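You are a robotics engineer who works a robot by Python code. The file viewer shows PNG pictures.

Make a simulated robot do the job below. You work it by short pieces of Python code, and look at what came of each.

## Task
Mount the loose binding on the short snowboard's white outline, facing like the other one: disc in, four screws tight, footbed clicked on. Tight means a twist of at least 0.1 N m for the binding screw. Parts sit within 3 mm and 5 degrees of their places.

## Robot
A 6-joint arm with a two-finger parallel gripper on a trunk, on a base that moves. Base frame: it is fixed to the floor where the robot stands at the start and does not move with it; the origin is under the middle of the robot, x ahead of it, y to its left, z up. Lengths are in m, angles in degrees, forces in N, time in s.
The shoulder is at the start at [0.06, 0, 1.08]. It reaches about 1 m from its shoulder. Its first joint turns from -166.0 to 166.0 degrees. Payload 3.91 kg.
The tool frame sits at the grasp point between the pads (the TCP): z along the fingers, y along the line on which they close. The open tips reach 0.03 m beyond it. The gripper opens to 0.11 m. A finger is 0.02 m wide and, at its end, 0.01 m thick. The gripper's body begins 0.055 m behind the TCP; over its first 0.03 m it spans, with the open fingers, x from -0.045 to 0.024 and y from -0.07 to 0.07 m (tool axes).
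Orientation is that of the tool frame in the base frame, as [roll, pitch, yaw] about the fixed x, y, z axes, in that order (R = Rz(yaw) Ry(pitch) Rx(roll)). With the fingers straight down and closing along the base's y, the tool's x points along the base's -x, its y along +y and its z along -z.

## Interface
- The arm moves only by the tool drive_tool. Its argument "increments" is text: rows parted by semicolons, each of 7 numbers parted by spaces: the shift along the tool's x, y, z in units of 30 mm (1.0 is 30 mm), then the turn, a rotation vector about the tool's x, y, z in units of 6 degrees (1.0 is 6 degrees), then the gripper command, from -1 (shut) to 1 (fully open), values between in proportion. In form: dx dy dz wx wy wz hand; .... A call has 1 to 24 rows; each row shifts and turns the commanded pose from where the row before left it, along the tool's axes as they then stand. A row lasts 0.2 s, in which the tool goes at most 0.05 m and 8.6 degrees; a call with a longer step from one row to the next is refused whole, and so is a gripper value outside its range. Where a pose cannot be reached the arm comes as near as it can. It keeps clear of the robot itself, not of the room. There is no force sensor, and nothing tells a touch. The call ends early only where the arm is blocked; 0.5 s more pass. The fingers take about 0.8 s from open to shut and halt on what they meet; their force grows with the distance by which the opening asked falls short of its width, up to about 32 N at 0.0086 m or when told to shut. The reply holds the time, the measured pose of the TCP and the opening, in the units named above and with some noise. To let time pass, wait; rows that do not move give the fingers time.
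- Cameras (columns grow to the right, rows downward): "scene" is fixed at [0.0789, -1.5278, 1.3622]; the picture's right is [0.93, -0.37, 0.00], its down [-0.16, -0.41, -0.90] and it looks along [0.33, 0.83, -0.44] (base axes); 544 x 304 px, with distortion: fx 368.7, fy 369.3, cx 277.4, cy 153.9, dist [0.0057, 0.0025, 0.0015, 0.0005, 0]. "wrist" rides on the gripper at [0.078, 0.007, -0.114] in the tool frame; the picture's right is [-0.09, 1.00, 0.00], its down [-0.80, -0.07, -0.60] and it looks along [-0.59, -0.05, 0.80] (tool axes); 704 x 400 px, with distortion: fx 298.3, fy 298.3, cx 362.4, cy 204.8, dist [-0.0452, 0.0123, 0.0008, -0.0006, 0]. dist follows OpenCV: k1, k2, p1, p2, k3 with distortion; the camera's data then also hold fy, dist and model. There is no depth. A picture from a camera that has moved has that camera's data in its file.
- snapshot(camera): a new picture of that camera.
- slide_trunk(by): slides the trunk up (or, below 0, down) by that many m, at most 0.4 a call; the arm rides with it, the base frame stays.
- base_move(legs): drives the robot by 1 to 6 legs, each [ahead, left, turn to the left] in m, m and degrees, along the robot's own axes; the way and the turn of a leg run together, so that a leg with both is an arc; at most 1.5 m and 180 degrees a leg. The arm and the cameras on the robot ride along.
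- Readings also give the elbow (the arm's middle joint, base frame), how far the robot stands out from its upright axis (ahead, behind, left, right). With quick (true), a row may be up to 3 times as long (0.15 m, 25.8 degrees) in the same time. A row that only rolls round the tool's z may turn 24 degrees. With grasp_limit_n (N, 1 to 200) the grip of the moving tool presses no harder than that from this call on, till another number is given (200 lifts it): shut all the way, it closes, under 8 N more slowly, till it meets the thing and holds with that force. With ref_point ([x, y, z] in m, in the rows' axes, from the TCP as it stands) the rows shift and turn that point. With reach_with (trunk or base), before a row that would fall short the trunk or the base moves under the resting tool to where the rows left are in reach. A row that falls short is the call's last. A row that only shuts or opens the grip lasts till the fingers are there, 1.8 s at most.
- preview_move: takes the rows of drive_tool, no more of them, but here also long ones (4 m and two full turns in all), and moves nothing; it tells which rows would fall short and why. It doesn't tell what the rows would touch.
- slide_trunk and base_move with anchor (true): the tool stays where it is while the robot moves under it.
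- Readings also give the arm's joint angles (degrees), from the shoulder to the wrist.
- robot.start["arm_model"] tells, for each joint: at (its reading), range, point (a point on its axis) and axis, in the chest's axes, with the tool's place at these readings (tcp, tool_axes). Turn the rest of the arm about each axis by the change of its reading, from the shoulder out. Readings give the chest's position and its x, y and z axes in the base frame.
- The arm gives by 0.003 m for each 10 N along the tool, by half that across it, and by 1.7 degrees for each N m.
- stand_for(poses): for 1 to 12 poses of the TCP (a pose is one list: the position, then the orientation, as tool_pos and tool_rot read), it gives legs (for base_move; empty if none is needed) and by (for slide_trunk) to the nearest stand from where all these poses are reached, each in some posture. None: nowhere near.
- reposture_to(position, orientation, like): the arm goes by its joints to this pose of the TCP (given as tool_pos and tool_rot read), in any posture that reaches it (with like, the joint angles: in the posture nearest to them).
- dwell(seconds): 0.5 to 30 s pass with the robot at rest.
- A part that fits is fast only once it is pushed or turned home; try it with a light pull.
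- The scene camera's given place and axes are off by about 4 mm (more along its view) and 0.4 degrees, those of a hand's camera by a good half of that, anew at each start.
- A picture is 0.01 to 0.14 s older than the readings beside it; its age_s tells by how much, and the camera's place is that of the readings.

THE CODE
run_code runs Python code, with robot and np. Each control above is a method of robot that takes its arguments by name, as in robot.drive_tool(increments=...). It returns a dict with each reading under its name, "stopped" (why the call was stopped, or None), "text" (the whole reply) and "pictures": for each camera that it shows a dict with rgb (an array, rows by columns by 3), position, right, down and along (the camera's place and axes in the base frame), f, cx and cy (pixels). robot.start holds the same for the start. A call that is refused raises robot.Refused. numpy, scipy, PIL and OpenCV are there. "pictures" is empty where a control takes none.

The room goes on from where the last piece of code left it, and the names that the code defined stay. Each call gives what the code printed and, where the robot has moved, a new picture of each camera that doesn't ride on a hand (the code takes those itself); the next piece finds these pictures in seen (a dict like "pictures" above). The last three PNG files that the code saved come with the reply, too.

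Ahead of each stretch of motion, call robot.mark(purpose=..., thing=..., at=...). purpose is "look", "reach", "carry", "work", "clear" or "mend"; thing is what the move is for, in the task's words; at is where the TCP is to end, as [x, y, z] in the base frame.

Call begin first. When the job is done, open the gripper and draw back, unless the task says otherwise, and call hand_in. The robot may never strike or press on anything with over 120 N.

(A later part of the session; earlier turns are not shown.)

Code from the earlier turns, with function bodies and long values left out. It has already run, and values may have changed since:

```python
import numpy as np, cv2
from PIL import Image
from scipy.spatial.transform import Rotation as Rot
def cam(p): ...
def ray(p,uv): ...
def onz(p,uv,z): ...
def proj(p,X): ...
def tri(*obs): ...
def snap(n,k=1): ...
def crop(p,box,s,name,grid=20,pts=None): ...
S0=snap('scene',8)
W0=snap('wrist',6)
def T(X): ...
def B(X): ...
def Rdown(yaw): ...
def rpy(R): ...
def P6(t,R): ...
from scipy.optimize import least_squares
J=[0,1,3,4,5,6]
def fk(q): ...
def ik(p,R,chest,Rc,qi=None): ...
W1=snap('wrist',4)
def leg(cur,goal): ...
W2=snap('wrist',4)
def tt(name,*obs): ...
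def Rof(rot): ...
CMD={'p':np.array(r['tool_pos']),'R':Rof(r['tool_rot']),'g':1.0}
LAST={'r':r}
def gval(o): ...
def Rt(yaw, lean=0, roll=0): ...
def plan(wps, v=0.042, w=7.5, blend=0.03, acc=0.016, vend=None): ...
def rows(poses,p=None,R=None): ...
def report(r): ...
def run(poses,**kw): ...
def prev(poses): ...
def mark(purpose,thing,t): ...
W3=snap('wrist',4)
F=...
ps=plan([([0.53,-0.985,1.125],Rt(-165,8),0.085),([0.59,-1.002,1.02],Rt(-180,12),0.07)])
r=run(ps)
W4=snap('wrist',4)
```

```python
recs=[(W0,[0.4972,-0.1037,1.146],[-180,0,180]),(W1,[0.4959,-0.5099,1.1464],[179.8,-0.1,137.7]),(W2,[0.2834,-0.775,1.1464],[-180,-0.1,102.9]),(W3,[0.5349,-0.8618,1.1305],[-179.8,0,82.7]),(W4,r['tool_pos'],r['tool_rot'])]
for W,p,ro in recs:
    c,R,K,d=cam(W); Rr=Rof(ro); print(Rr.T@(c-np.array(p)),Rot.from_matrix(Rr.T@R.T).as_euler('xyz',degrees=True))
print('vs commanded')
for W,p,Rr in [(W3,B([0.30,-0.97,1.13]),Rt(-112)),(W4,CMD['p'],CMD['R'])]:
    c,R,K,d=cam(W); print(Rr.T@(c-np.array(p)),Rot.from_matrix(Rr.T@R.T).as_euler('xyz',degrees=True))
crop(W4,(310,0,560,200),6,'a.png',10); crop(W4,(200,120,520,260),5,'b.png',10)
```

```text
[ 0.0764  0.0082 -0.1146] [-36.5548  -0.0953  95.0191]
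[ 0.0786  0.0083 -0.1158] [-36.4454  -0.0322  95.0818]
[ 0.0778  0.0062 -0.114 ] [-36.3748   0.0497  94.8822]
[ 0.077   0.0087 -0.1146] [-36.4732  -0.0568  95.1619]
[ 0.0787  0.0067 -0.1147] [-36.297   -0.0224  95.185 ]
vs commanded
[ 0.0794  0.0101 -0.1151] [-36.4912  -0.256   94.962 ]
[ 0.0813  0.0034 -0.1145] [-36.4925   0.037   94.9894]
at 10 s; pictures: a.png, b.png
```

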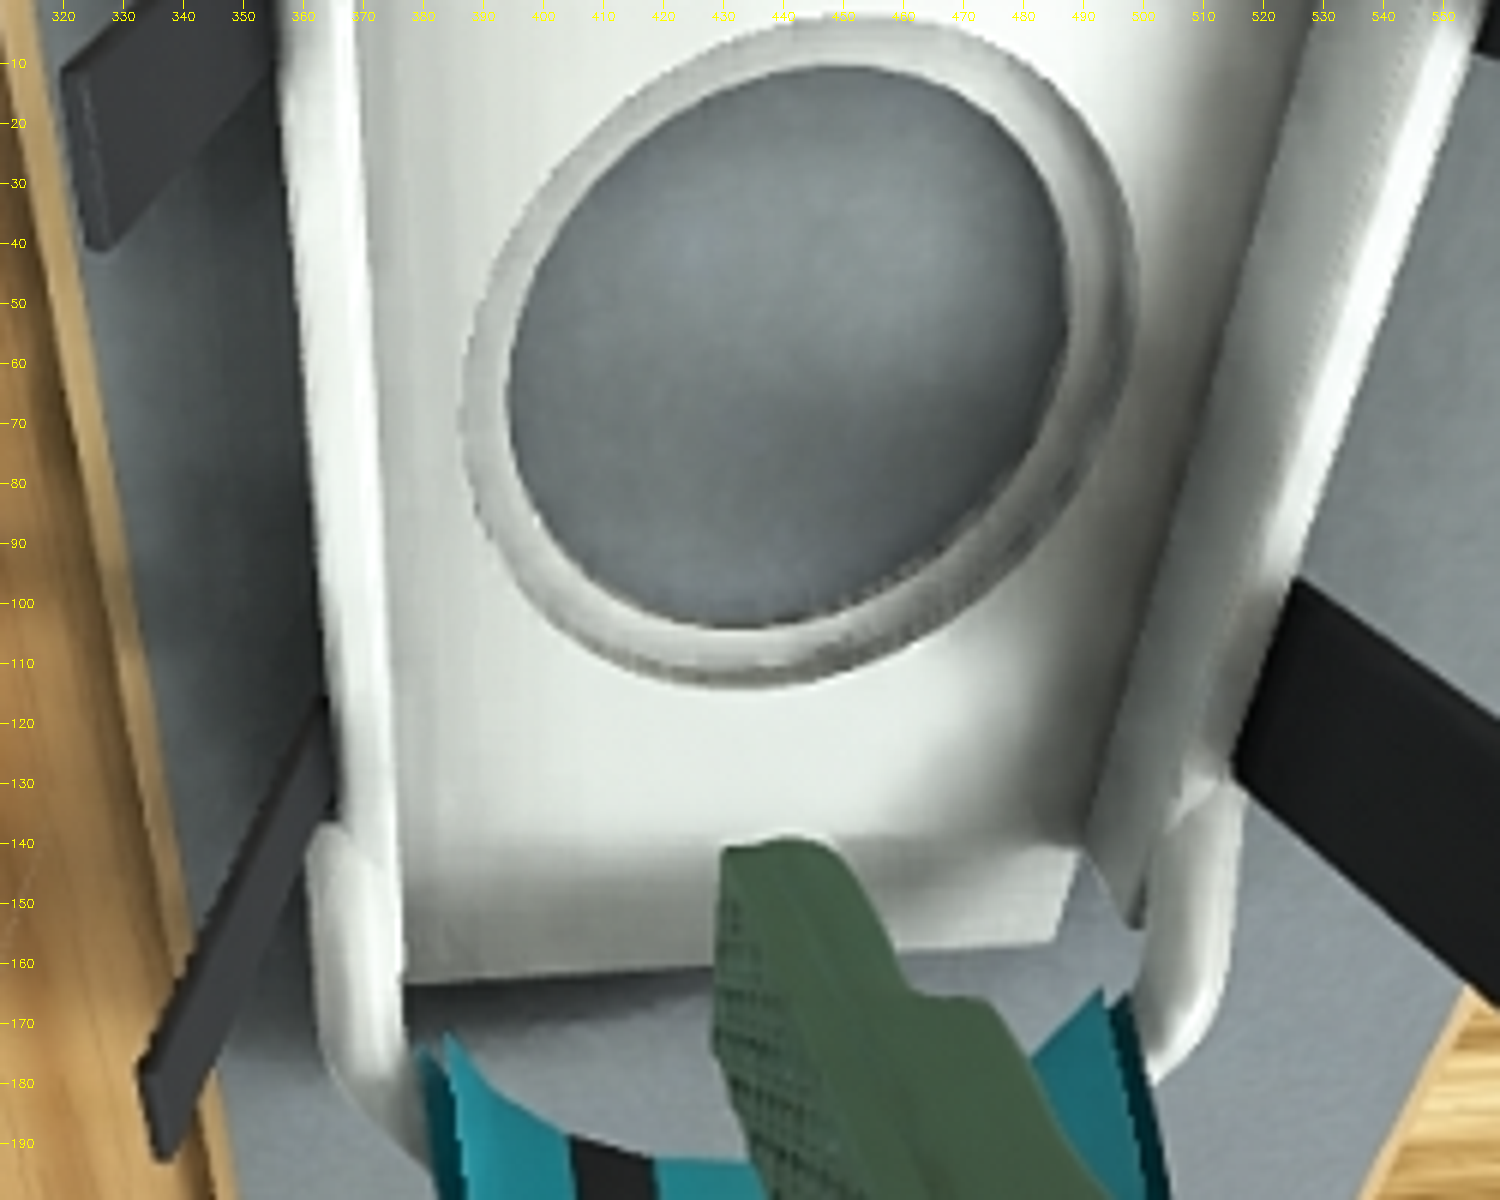

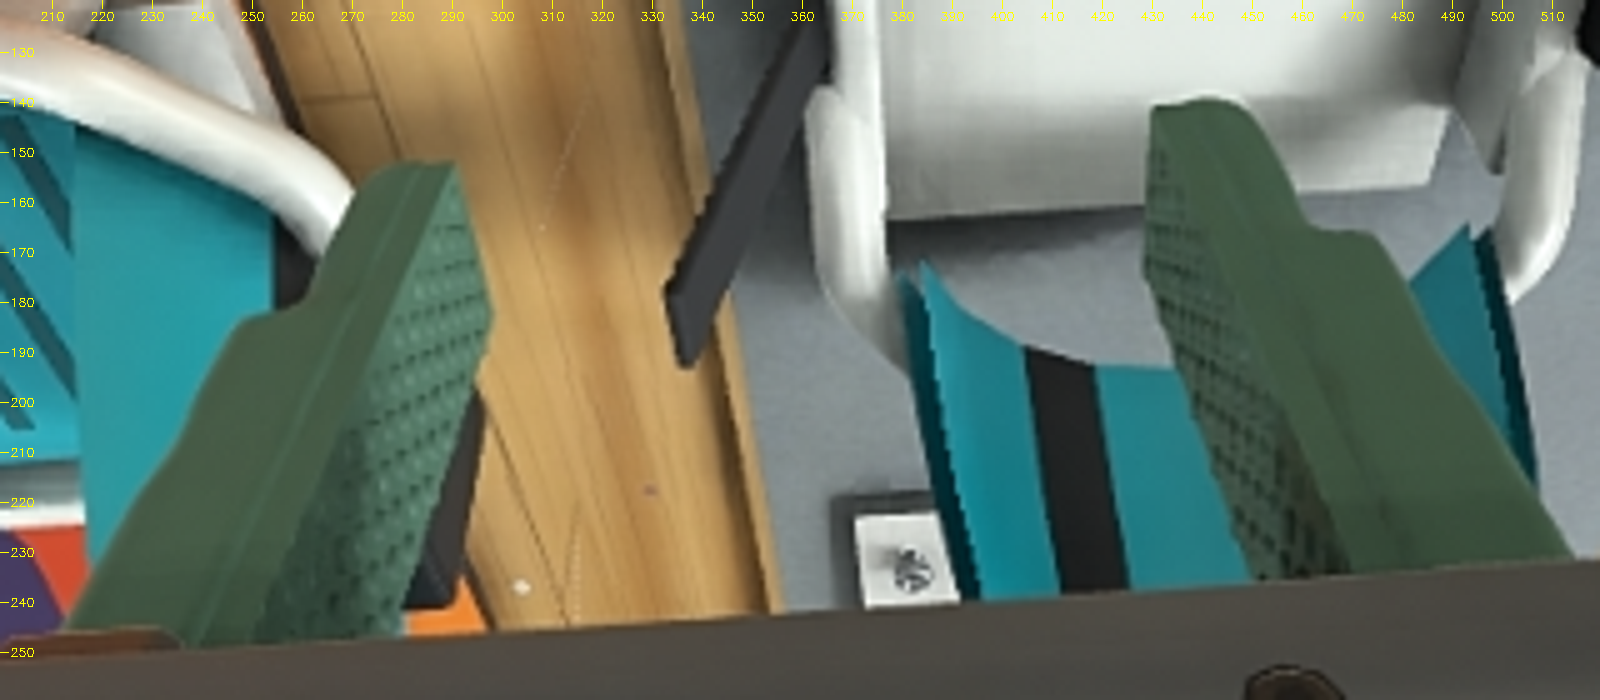

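```python
RM0=Rot.from_euler('xyz',[-36.43,-0.03,95.06],degrees=True).as_matrix(); PM0=np.array([0.0778,0.0072,-0.1145])
def toolcam(pm=PM0,Rm=RM0):
    p=dict(W4); p['position']=pm; p['right'],p['down'],p['along']=Rm.T; return p
TC=toolcam()
def tips(o,hw=0.01): return np.array([[hw,-o/2,.03],[-hw,-o/2,.03],[hw,o/2,.03],[-hw,o/2,.03]])
print(proj(TC,tips(.11)),proj(TC,tips(.07)))
def multi(items,name,s=12):
    ims=[]
    for it in items:
        crop(it[0],it[1],s,'_t.png',it[3] if len(it)>3 else 5,it[2] if len(it)>2 else None); ims.append(np.array(Image.open('_t.png')))
    h=max(i.shape[0] for i in ims); Image.fromarray(np.hstack([np.pad(i,((0,h-i.shape[0]),(0,6),(0,0))) for i in ims])).save(name)
multi([(W1,(225,145,280,200),proj(TC,tips(.11))),(W1,(450,127,505,182),proj(TC,tips(.11)))],'a.png')
multi([(W4,(260,142,315,197),proj(TC,tips(.07))),(W4,(415,130,470,185),proj(TC,tips(.07)))],'b.png')
import os; os.remove('_t.png')
```

```text
[[258.5911 154.5711]
 [268.6078 185.6922]
 [465.5774 137.8287]
 [461.5858 171.1521]] [[294.9611 151.4349]
 [302.6164 183.0453]
 [427.0645 140.7412]
 [425.7388 173.7652]]
at 10 s; pictures: a.png, b.png
```

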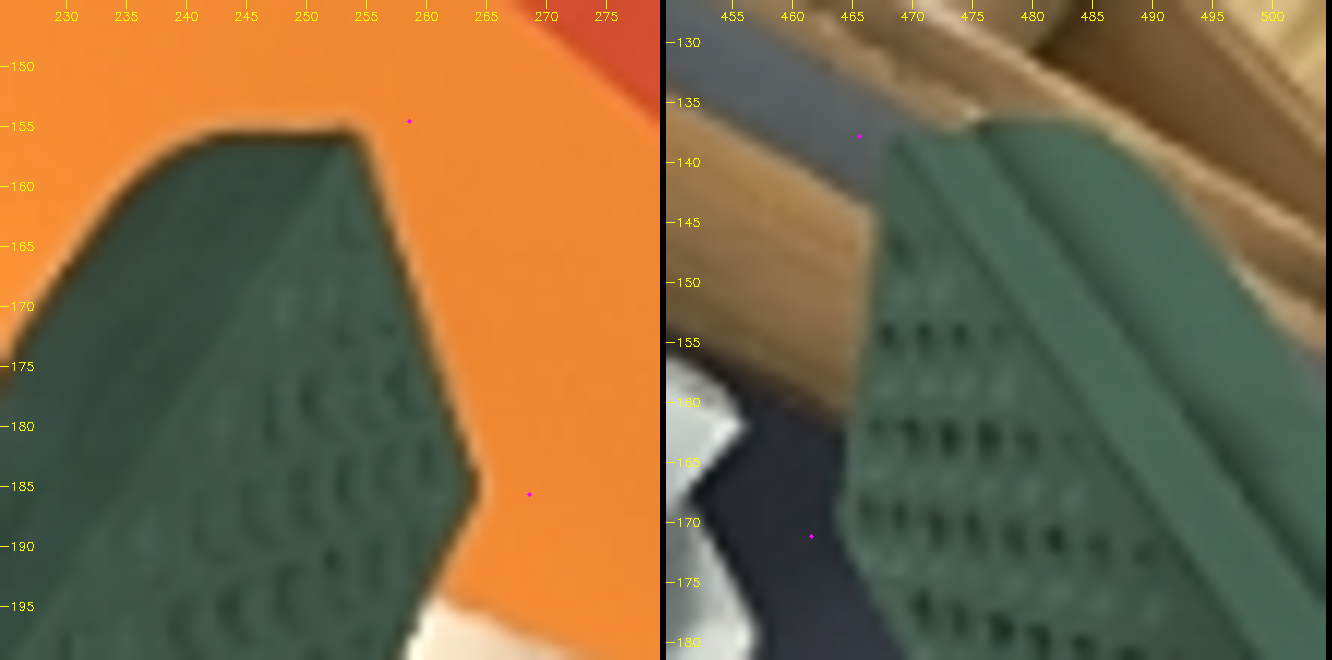

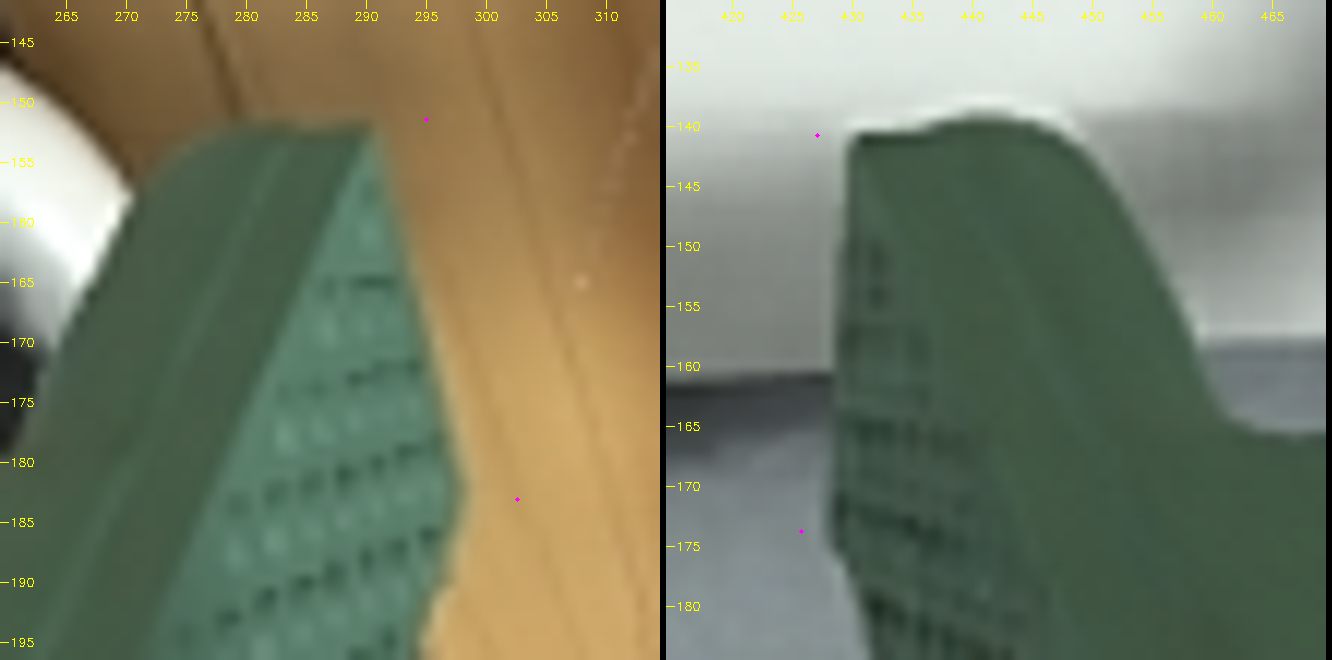

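```python
tt('heel corner',(W4,(485,156.3)),(S0,(445,202)))
tt('far ankle strap',(W4,(603.5,152.5)),(W3,(648.7,149.5)))
tt('far ankle strap',(W4,(579,184)),(W3,(617,162)))
tt('far ankle base',(W4,(525.3,95.8)),(W3,(602.5,107)))
tt('screw4',(W4,(382.3,234)),(W3,(408,83.3)),(W2,(543.7,177)))
tt('block',(W4,(370.3,222.7)),(W3,(418,62.3)),(W2,(556.5,164.3)))
tt('spot',(W4,(303.8,237)),(W2,(537,94.5)),(W1,(270.3,201.3)))
def circ(P):
    A=np.c_[2*P[:,:2],np.ones(len(P))]; s=np.linalg.lstsq(A,(P[:,:2]**2).sum(1),rcond=None)[0]; r_=np.sqrt(s[2]+s[0]**2+s[1]**2)
    return s[:2],round(float(r_),4),round(float(np.std(np.linalg.norm(P[:,:2]-s[:2],axis=1))),5)
o4=[(386,68),(433,114.3),(499.3,48),(452,2.3),(400,29),(400,99),(480,93),(485,14)]
o3=[(569,48),(598,80.2),(658.5,15),(580,22),(640,58.5),(620,75)]
for z in (0.850,0.853,0.856,0.859): print(z,circ(T(onz(W4,o4,z))),circ(T(onz(W3,o3,z))))
i4=[(394,64),(433,104.2),(487.5,48),(448,10.2),(405,29),(405,93),(470,86),(475,19.5)]
for z in (0.846,0.850): print(z,circ(T(onz(W4,i4,z))))
print('near wall',T(onz(W4,[(356,20),(369,20),(363,105),(374.5,105)],0.881)))
print('far wall',T(onz(W4,[(556,0),(527,90)],0.881)), T(onz(W4,[(528.5,0),(490,140)],0.855)))
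print('heel edge',T(onz(W4,[(377,163.5),(485,156.3)],0.855)))
print('straps',T(onz(W4,[(333,178),(337,192.5)],0.955)),T(onz(W4,[(320,11),(325,41)],0.933)))
```

```text
heel corner [ 0.4697 -1.1297  0.8566] [0.0002, 0.0002]
far ankle strap [ 0.553  -1.1637  0.9571] [0.0008, 0.0008]
far ankle strap [ 0.5207 -1.1633  0.9565] [0.0009, 0.0009]
far ankle base [ 0.5537 -1.1407  0.8779] [0.0003, 0.0003]
screw4 [ 0.3443 -1.01    0.8644] [0.0012, 0.0003, 0.0009]
block [ 0.3641 -0.9942  0.8574] [0.0009, 0.0007, 0.0004]
spot [ 0.3181 -0.8873  0.8417] [0.0013, 0.0005, 0.0011]
0.85 (array([ 0.574 , -1.0714]), 0.0492, 0.00071) (array([ 0.5835, -1.0744]), 0.0494, 0.00096)
0.853 (array([ 0.5753, -1.0706]), 0.0486, 0.0007) (array([ 0.5817, -1.0731]), 0.049, 0.00095)
0.856 (array([ 0.5767, -1.0699]), 0.0481, 0.0007) (array([ 0.5798, -1.0717]), 0.0486, 0.00094)
0.859 (array([ 0.578 , -1.0691]), 0.0475, 0.00069) (array([ 0.578 , -1.0704]), 0.0482, 0.00093)
0.846 (array([ 0.5757, -1.0695]), 0.0415, 0.00077)
0.85 (array([ 0.5774, -1.0686]), 0.0408, 0.00076)
near wall [[ 0.6255 -0.9996  0.881 ]
 [ 0.6247 -1.0087  0.881 ]
 [ 0.559  -0.9989  0.881 ]
 [ 0.5581 -1.0088  0.881 ]]
far wall [[ 0.6272 -1.1378  0.881 ]
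 [ 0.561  -1.1383  0.881 ]] [[ 0.6213 -1.1311  0.855 ]
 [ 0.4907 -1.1308  0.855 ]]
heel edge [[ 0.4694 -1.0079  0.855 ]
 [ 0.4682 -1.1303  0.855 ]]
straps [[ 0.5449 -0.9741  0.955 ]
 [ 0.5294 -0.9748  0.955 ]] [[ 0.6467 -0.9821  0.933 ]
 [ 0.6314 -0.9821  0.933 ]]
at 10 s; pictures: none, as the robot has not moved
```

```python
def resync(dp_mm,drot=(0,0,0)):
    CMD['p']=CMD['p']+B(np.array(dp_mm)/1000); CMD['R']=Rot.from_rotvec(np.radians(B(drot))).as_matrix()@CMD['R']
resync([2.6,3.3,-0.3],(0,0.17,0.17))
def toolfromcam(W):
    c,R,K,d=cam(W); Rr=Rot.from_matrix(R.T@RM0.T).as_matrix(); return c-Rr@PM0,Rr
def look(name='a.png',k=3,s=2):
    W=snap('wrist',k); W['cmd']=(CMD['p'].copy(),CMD['R'].copy()); W['read']=(np.array(LAST['r']['tool_pos']),Rof(LAST['r']['tool_rot']))
    p,R=toolfromcam(W); print('cam-derived tcp',T(p),'vs cmd mm',(T(p-CMD['p'])*1000).round(1),T(np.degrees(Rot.from_matrix(R@CMD['R'].T).as_rotvec())).round(2))
    if name: crop(W,(0,0,704,280),s,name,50)
    return W
def grip(o,**kw): return run([(CMD['p'],CMD['R'],gval(o))],**kw)
mark('reach','loose binding',[0.5832,-1.004,0.8905])
r=run(plan([([0.586,-1.004,0.95],Rt(-180,12),0.04),([0.5832,-1.004,0.8905],Rt(-180,12),0.036)],vend=0.01))
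W5=look('a.png')
```

```text
t 12.5 stopped None tcp [ 0.5837 -1.0045  0.8935] err mm [ 0.5 -0.5  3. ] rot err [0.1  0.2  0.08] open 0.0366 q [-41.2, 77.7, 0.0, 26.2, -9.2, 83.8, 131.3]
cam-derived tcp [ 0.5823 -1.0055  0.8925] vs cmd mm [-0.9 -1.5  2. ] [0.03 0.12 0.22]
at 13 s; pictures: scene, a.png
```

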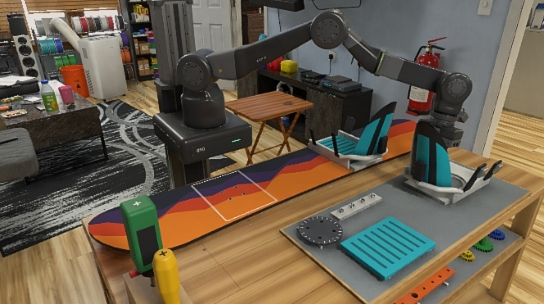

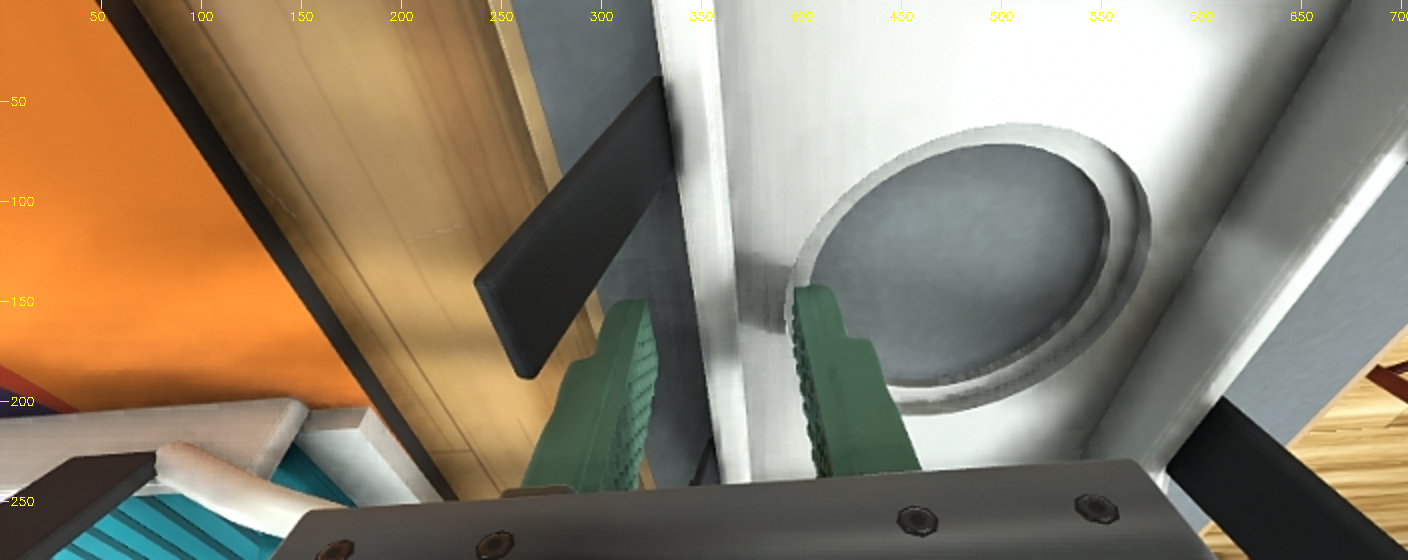

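```python
print(r['text'])
print('near wall',T(onz(W5,[(327,10),(356,10),(357,225),(373,225)],0.881)))
o5=[(391.5,152),(458,207.3),(575.3,111),(512,61),(424,95),(540,171),(560,77)]
for z in (0.853,0.856,0.859): print(z,circ(T(onz(W5,o5,z))))
tt('toe strap top',(W4,(320,11)),(W5,(237,140)))
tt('toe strap top',(W4,(325,41)),(W5,(261,188.5)))
tt('far ankle base',(W4,(525.3,95.8)),(W3,(602.5,107)),(W5,(611,198.5)))
def fkb(r):
    q=np.array(r['joint angles'])[J]; p,R=fk(q); Rc=np.array(r['chest axes']).T; return np.array(r['chest position'])+Rc@p,Rc@R
print(T(fkb(r)[0]))
S5=snap('scene',4); crop(S5,(380,70,520,210),8,'a.png',10)
```

```text
clock: 12.5
tool_pos: [0.8166, -0.8264, 0.8935]
tool_rot: [-179.9, 12.2, 14.6]
opening: 0.0366
joint angles: [-41.2, 77.7, 0.0, 26.2, -9.2, 83.8, 131.3]
elbow: [0.6164, -0.5656, 1.2197]
joints allow a turn about the tool's z of: [40.0, -300.0]
trunk travel left (down, up): [-0.495, 0.045]
robot x, y, heading: [0.2734, -0.2671, -77.1]
stands out: [0.725, 0.28, 0.549, 0.28]
chest position: [0.2749, -0.2681, 1.0805]
chest axes: [[0.2254, -0.9743, -0.0017], [0.9743, 0.2254, -0.0018], [0.0021, -0.0012, 1.0]]
near wall [[ 0.655  -1.0008  0.881 ]
 [ 0.6542 -1.0099  0.881 ]
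 [ 0.5442 -0.9996  0.881 ]
 [ 0.5432 -1.0089  0.881 ]]
0.853 (array([ 0.5716, -1.0722]), 0.0499, 0.00109)
0.856 (array([ 0.5741, -1.0709]), 0.0488, 0.00107)
0.859 (array([ 0.5765, -1.0695]), 0.0477, 0.00104)
toe strap top [ 0.6468 -0.9828  0.935 ] [0.0006, 0.0006]
toe strap top [ 0.6317 -0.9829  0.9349] [0.0006, 0.0006]
far ankle base [ 0.5536 -1.1405  0.8799] [0.0015, 0.001, 0.002]
[ 0.5848 -1.005   0.8942]
at 13 s; pictures: a.png
```

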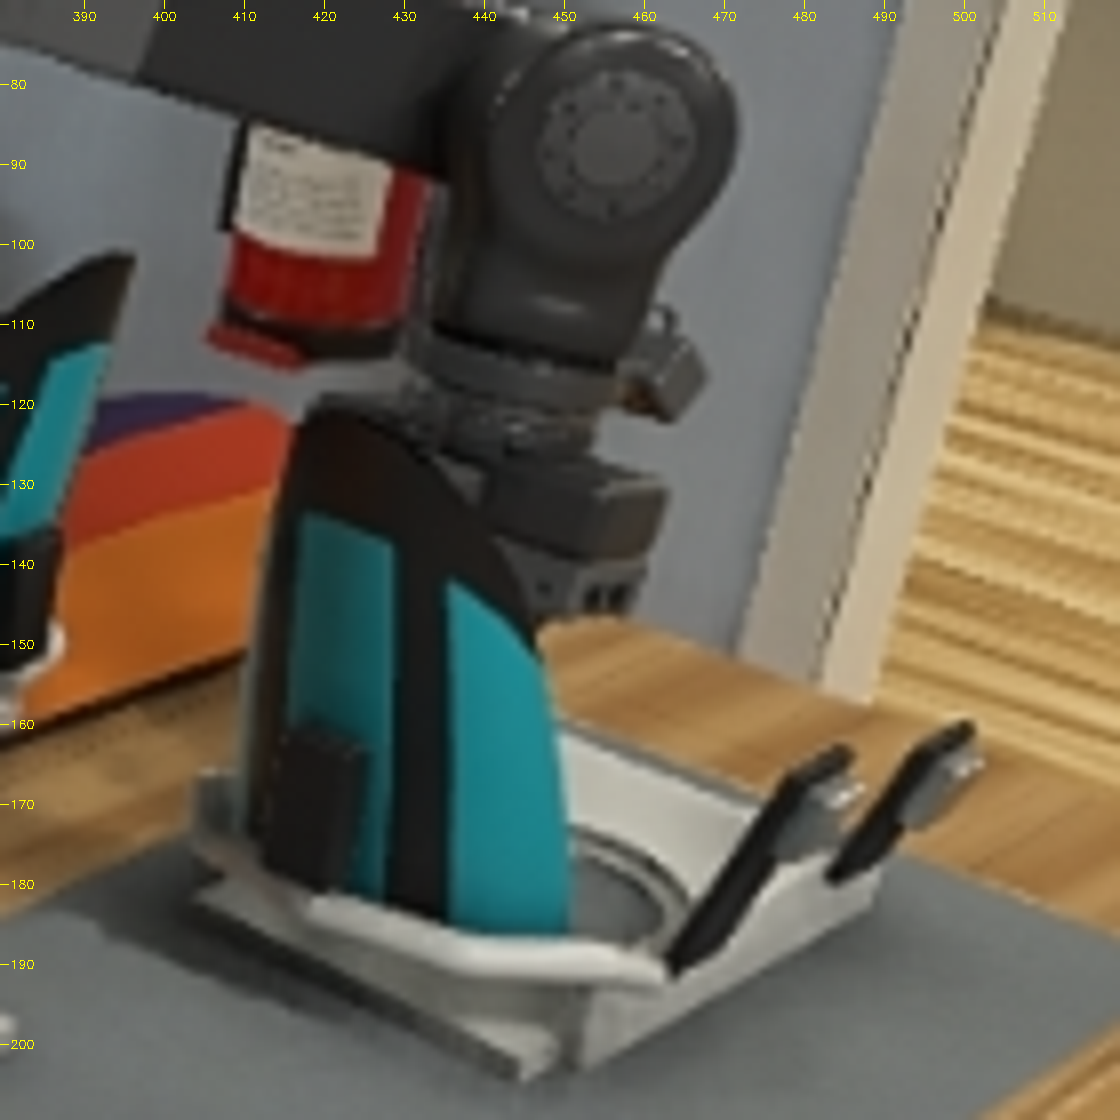

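```python
r=grip(0)
W6=look(None)
mark('carry','loose binding',[0.545,-1.035,0.955])
r=run(plan([([0.5832,-1.004,0.915],Rt(-180,12)),([0.545,-1.035,0.955],Rt(-180,12))],v=0.03,acc=0.01,blend=0.015))
W7=look('a.png')
Image.fromarray(np.vstack([W6['rgb'][:260],W7['rgb'][:260]])).resize((1408,1040),Image.BICUBIC).save('a.png')
```

```text
t 13.3 stopped None tcp [ 0.5827 -1.0058  0.8915] err mm [-0.5 -1.8  1. ] rot err [-0.  -0.3 -0.1] open 0.0088 q [-41.1, 77.4, 0.0, 26.9, -9.1, 83.2, 131.5]
cam-derived tcp [ 0.5825 -1.0052  0.8926] vs cmd mm [-0.7 -1.2  2.1] [ 0.04 -0.13 -0.15]
t 14.9 stopped None tcp [ 0.5431 -1.0355  0.9556] err mm [-1.9 -0.5  0.6] rot err [ 0.39 -0.2   0.02] open 0.0088 q [-37.3, 74.4, 0.0, 22.9, -9.3, 89.8, 126.4]
cam-derived tcp [ 0.5432 -1.0355  0.957 ] vs cmd mm [-1.8 -0.5  2. ] [ 0.3  -0.19  0.05]
at 15 s; pictures: scene, a.png
```

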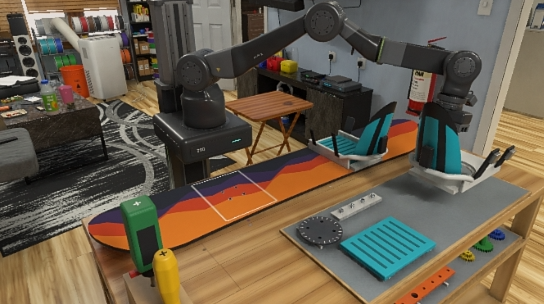

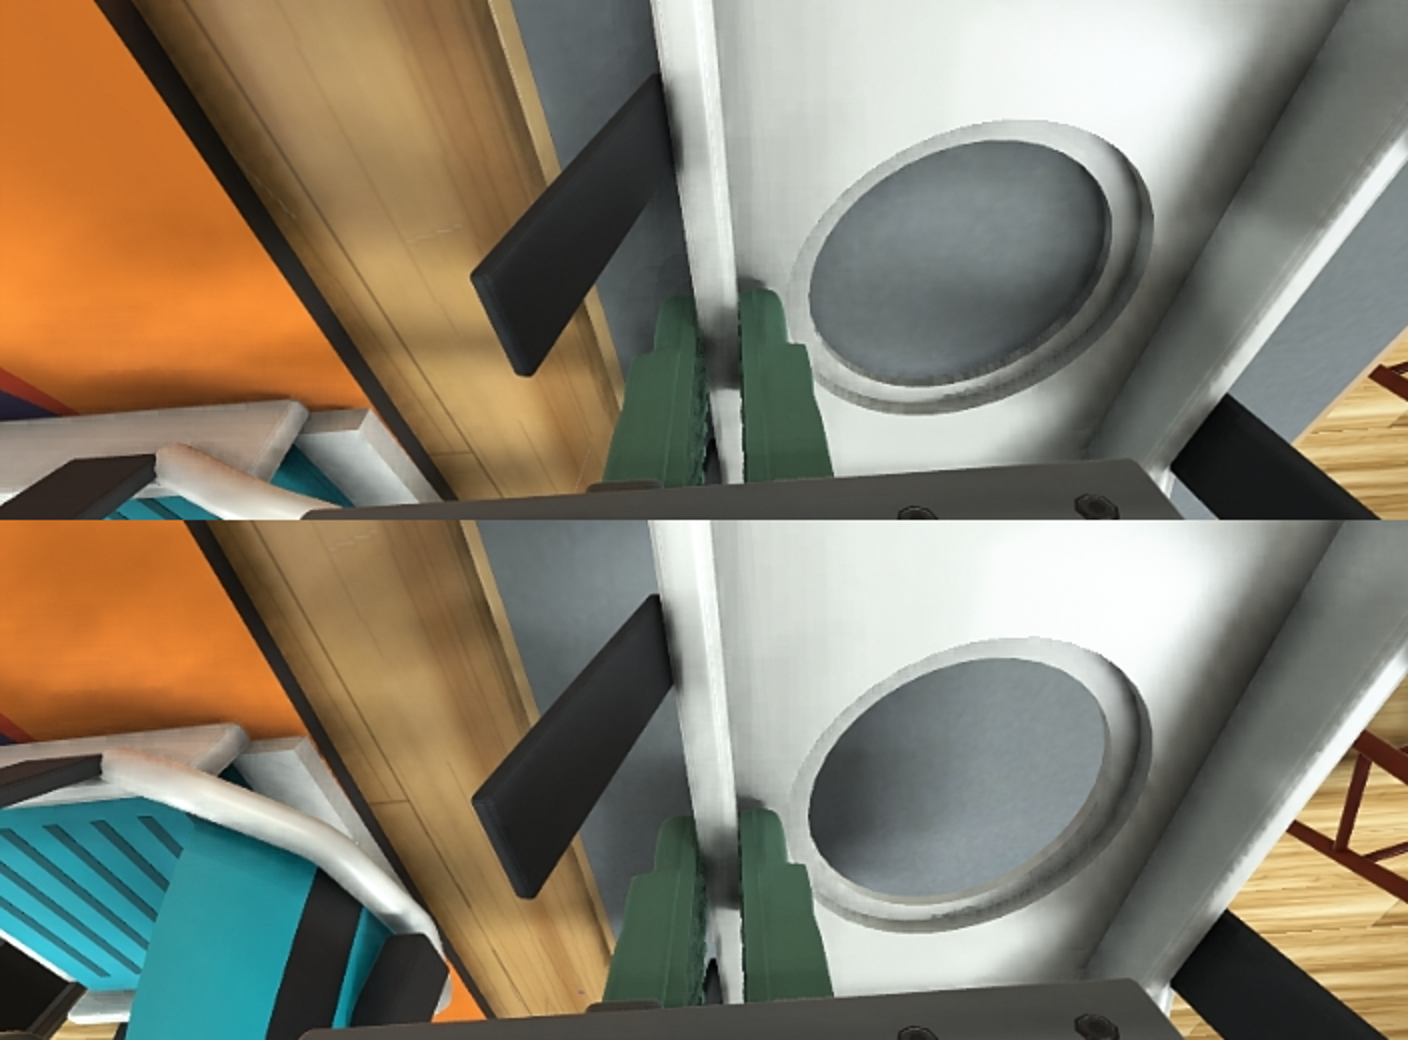

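```python
mark('carry','loose binding',[0.0142,-0.768,0.905])
ps=plan([([0.31,-1.045,0.965],Rt(-172,12)),([0.014,-0.775,0.945],Rt(-92,12)),([0.0142,-0.768,0.905],Rt(-90,12))],v=0.04,w=7,acc=0.012,vend=0.008); print(len(ps)); r=run(ps)
W8=look('a.png')
```

```text
23
t 20.1 stopped None tcp [ 0.0117 -0.7689  0.9046] err mm [-2.5 -0.9 -0.4] rot err [ 0.3   0.19 -0.34] open 0.0088 q [17.2, 39.7, 0.0, 107.7, 9.6, 21.6, -26.9]
cam-derived tcp [ 0.0119 -0.7689  0.9055] vs cmd mm [-2.3 -0.9  0.5] [ 0.18  0.11 -0.23]
at 20 s; pictures: scene, a.png
```

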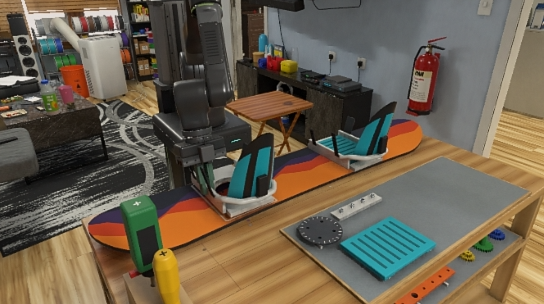

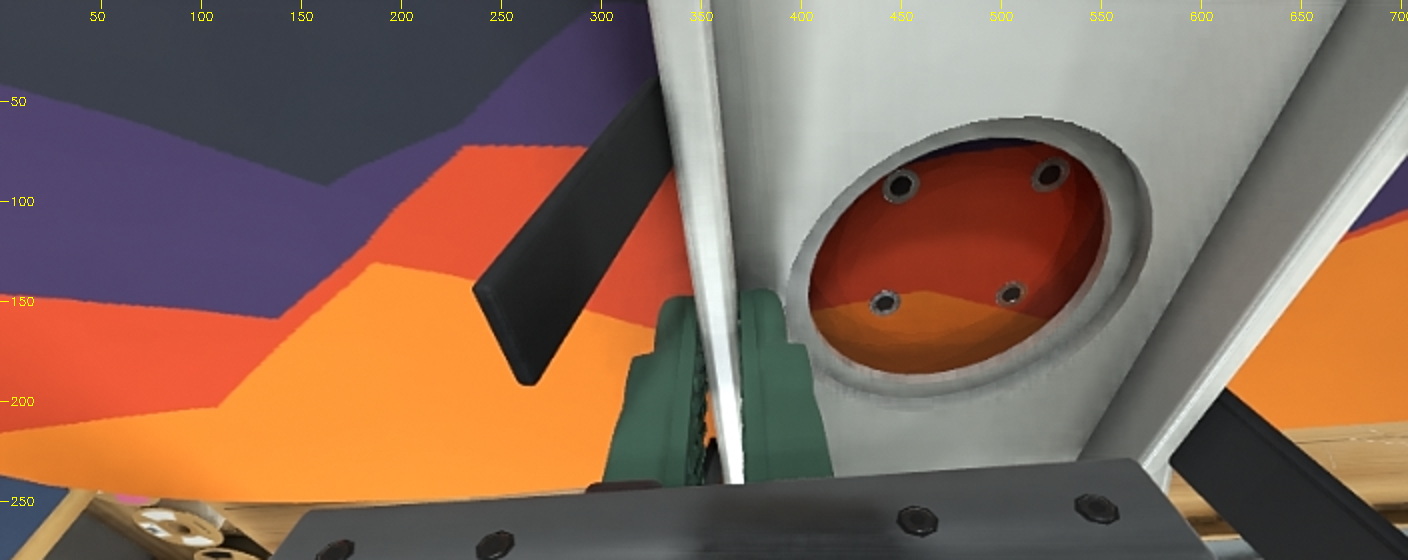

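```python
from scipy.ndimage import map_coordinates, gaussian_filter
def edges(W,pts,nrm,rad=4,sign=0,ch=None,sig=0.7):
    im=W['rgb'].astype(float); 
    chans=[im.mean(2)] if ch is None else ([im[...,k] for k in range(3)] if ch=='rgb' else [im@np.array(ch,float)])
    t=np.arange(-rad,rad+.01,.25); out=[];st=[]
    G=[gaussian_filter(c,sig) for c in chans]
    for p,n in zip(pts,nrm):
        tg=np.array([-n[1],n[0]]); gs=[]
        for g in G:
            pr=np.mean([map_coordinates(g,[p[1]+t*n[1]+k*tg[1],p[0]+t*n[0]+k*tg[0]],order=3,mode='nearest',prefilter=False) for k in (-1,0,1)],0); gs.append(np.gradient(pr)*4)
        d=np.linalg.norm(gs,axis=0) if sign==0 else sign*gs[0]
        i=int(np.argmax(d[1:-1]))+1; den=d[i-1]-2*d[i]+d[i+1]; o=np.clip(0.5*(d[i-1]-d[i+1])/den,-1,1) if den<0 else 0
        out.append(p+n*(t[i]+o*.25)); st.append(d[i])
    return np.array(out),np.array(st)
def blob(W,uv,rad,dark=True,it=3,frac=0.5):
    im=W['rgb'].astype(float).max(2) if dark else W['rgb'].astype(float).min(2); uv=np.array(uv,float)
    for _ in range(it):
        ys,xs=np.mgrid[-rad:rad+.01:.25,-rad:rad+.01:.25]; m=xs**2+ys**2<=rad**2
        v=map_coordinates(im,[uv[1]+ys,uv[0]+xs],order=1,mode='nearest'); v=-v if dark else v
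        lo=np.percentile(v[m],25); hi=np.percentile(v[m],97); w=np.clip((v-lo)/(hi-lo+1e-6)-frac+.15,0,.3)*m
        uv=uv+np.array([(w*xs).sum(),(w*ys).sum()])/w.sum()
    return uv
multi([(W6,(380,45,630,245),None,20),(W8,(380,45,630,245),None,20)],'a.png',3.5)
crop(W8,(420,65,550,170),10,'b.png',10)
S8=snap('scene',6); crop(S8,(180,120,300,230),9,'c.png',10)
```

```text
at 20 s; pictures: a.png, b.png, c.png
```

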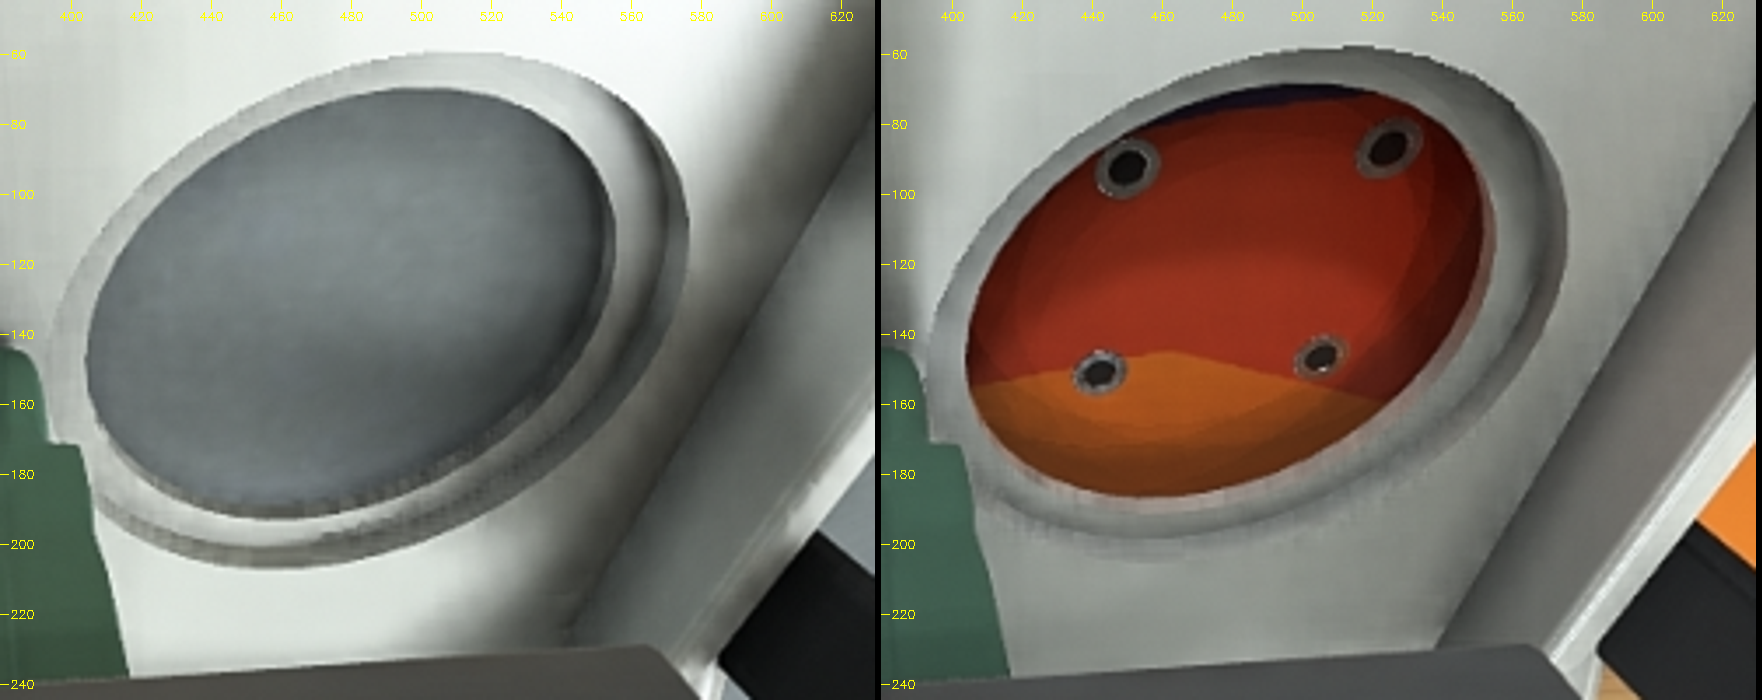

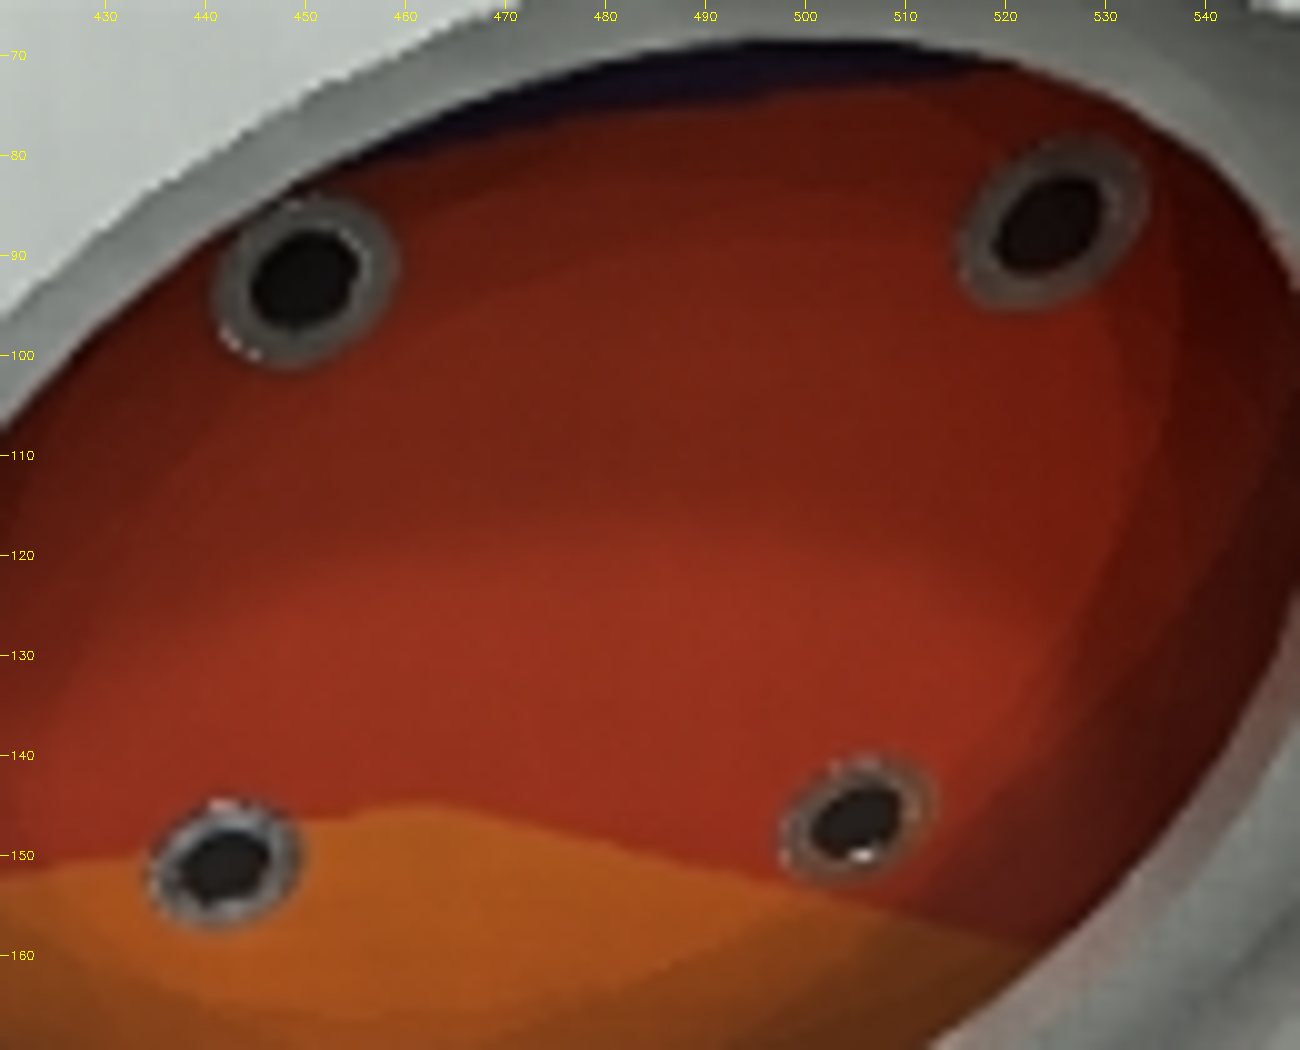

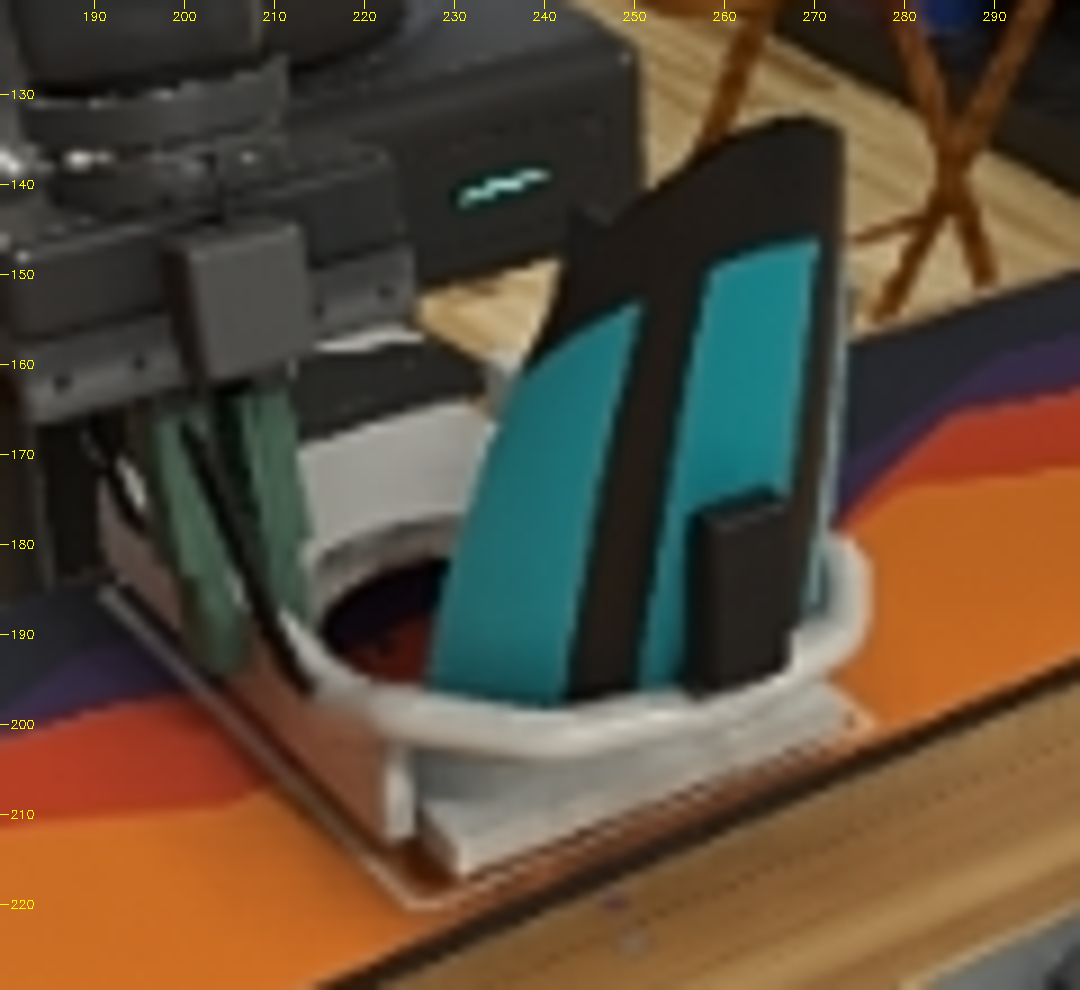

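```python
def cpts(c,r_,ang,R=np.eye(3)): return np.array(c)+np.c_[r_*np.cos(ang),r_*np.sin(ang),0*ang]@R.T
def cedge(W,c,r_,ang,R=np.eye(3),**kw):
    a=proj(W,B(cpts(c,r_,ang,R))); b=proj(W,B(cpts(c,r_,ang+.01,R))); t=b-a; t/=np.linalg.norm(t,axis=1)[:,None]; n=np.c_[t[:,1],-t[:,0]]
    n*=np.sign(((a-a.mean(0)*0-proj(W,B(c)))*n).sum(1))[:,None]
    return edges(W,a,n,**kw)
def cres(W,uv,c,r_,R=np.eye(3)):
    o,v=ray(W,uv); o=(T(o)-c)@R; v=T(v)@R; X=o+v*(-o[2]/v[:,2])[:,None]; return np.linalg.norm(X[:,:2],axis=1)-r_
ang=np.radians(np.arange(0,360,6.))
# rest geometry from the two views with the binding on the tray
E={}
for nm,W in (('4',W4),('5',W5),('6',W6)):
    c=np.array([0.5768,-1.0697,0.858]); 
    uv,st=cedge(W,c,0.048,ang,rad=3,sign=1); E[nm]=uv[(st>1.5)&(uv[:,0]>(412 if nm=='6' else 385))&~((nm=='5')&(uv[:,0]<450)&(uv[:,1]>138))&(uv[:,1]>2)]
f=least_squares(lambda x:np.concatenate([cres(W,E[n],x[:3],x[3]) for n,W in (('4',W4),('5',W5),('6',W6))]),[0.5768,-1.0697,0.858,0.048],loss='soft_l1',f_scale=2e-4,x_scale=1e-3); print(f.x,np.std(f.fun))
for n,W in (('4',W4),('5',W5),('6',W6)): print(n,circ(T(onz(W,E[n],f.x[2]))),len(E[n]))
ins=[(449.8,92.4),(524.6,86.8),(505.3,146.5),(441.9,151.1)]
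for z in (0.846,0.848,0.85):
    h=T(onz(W8,ins,z)); print(z,h.mean(0),np.linalg.norm(h-np.roll(h,1,0),axis=1),np.degrees(np.arctan2(*(h[1]-h[0]+h[2]-h[3])[1::-1])),np.degrees(np.arctan2(*(h[0]-h[3]+h[1]-h[2])[1::-1])))
crop(W6,(380,45,630,245),5,'a.png',20,E['6'])
```

```text
[ 0.5798 -1.0679  0.8638  0.0467] 0.00027389099213870485
4 (array([ 0.5798, -1.0677]), 0.0468, 0.00024) 59
5 (array([ 0.5797, -1.0681]), 0.0465, 9e-05) 44
6 (array([ 0.58  , -1.0682]), 0.0466, 7e-05) 46
0.846 [ 0.084  -0.7753  0.846 ] [0.0413 0.0415 0.0412 0.0415] -0.22396884543320097 89.75220656138886
0.848 [ 0.0832 -0.7739  0.848 ] [0.0407 0.041  0.0407 0.0409] -0.22396884543329465 89.75220656138895
0.85 [ 0.0824 -0.7725  0.85  ] [0.0402 0.0404 0.0402 0.0404] -0.22396884543323303 89.75220656138895
at 20 s; pictures: a.png
```

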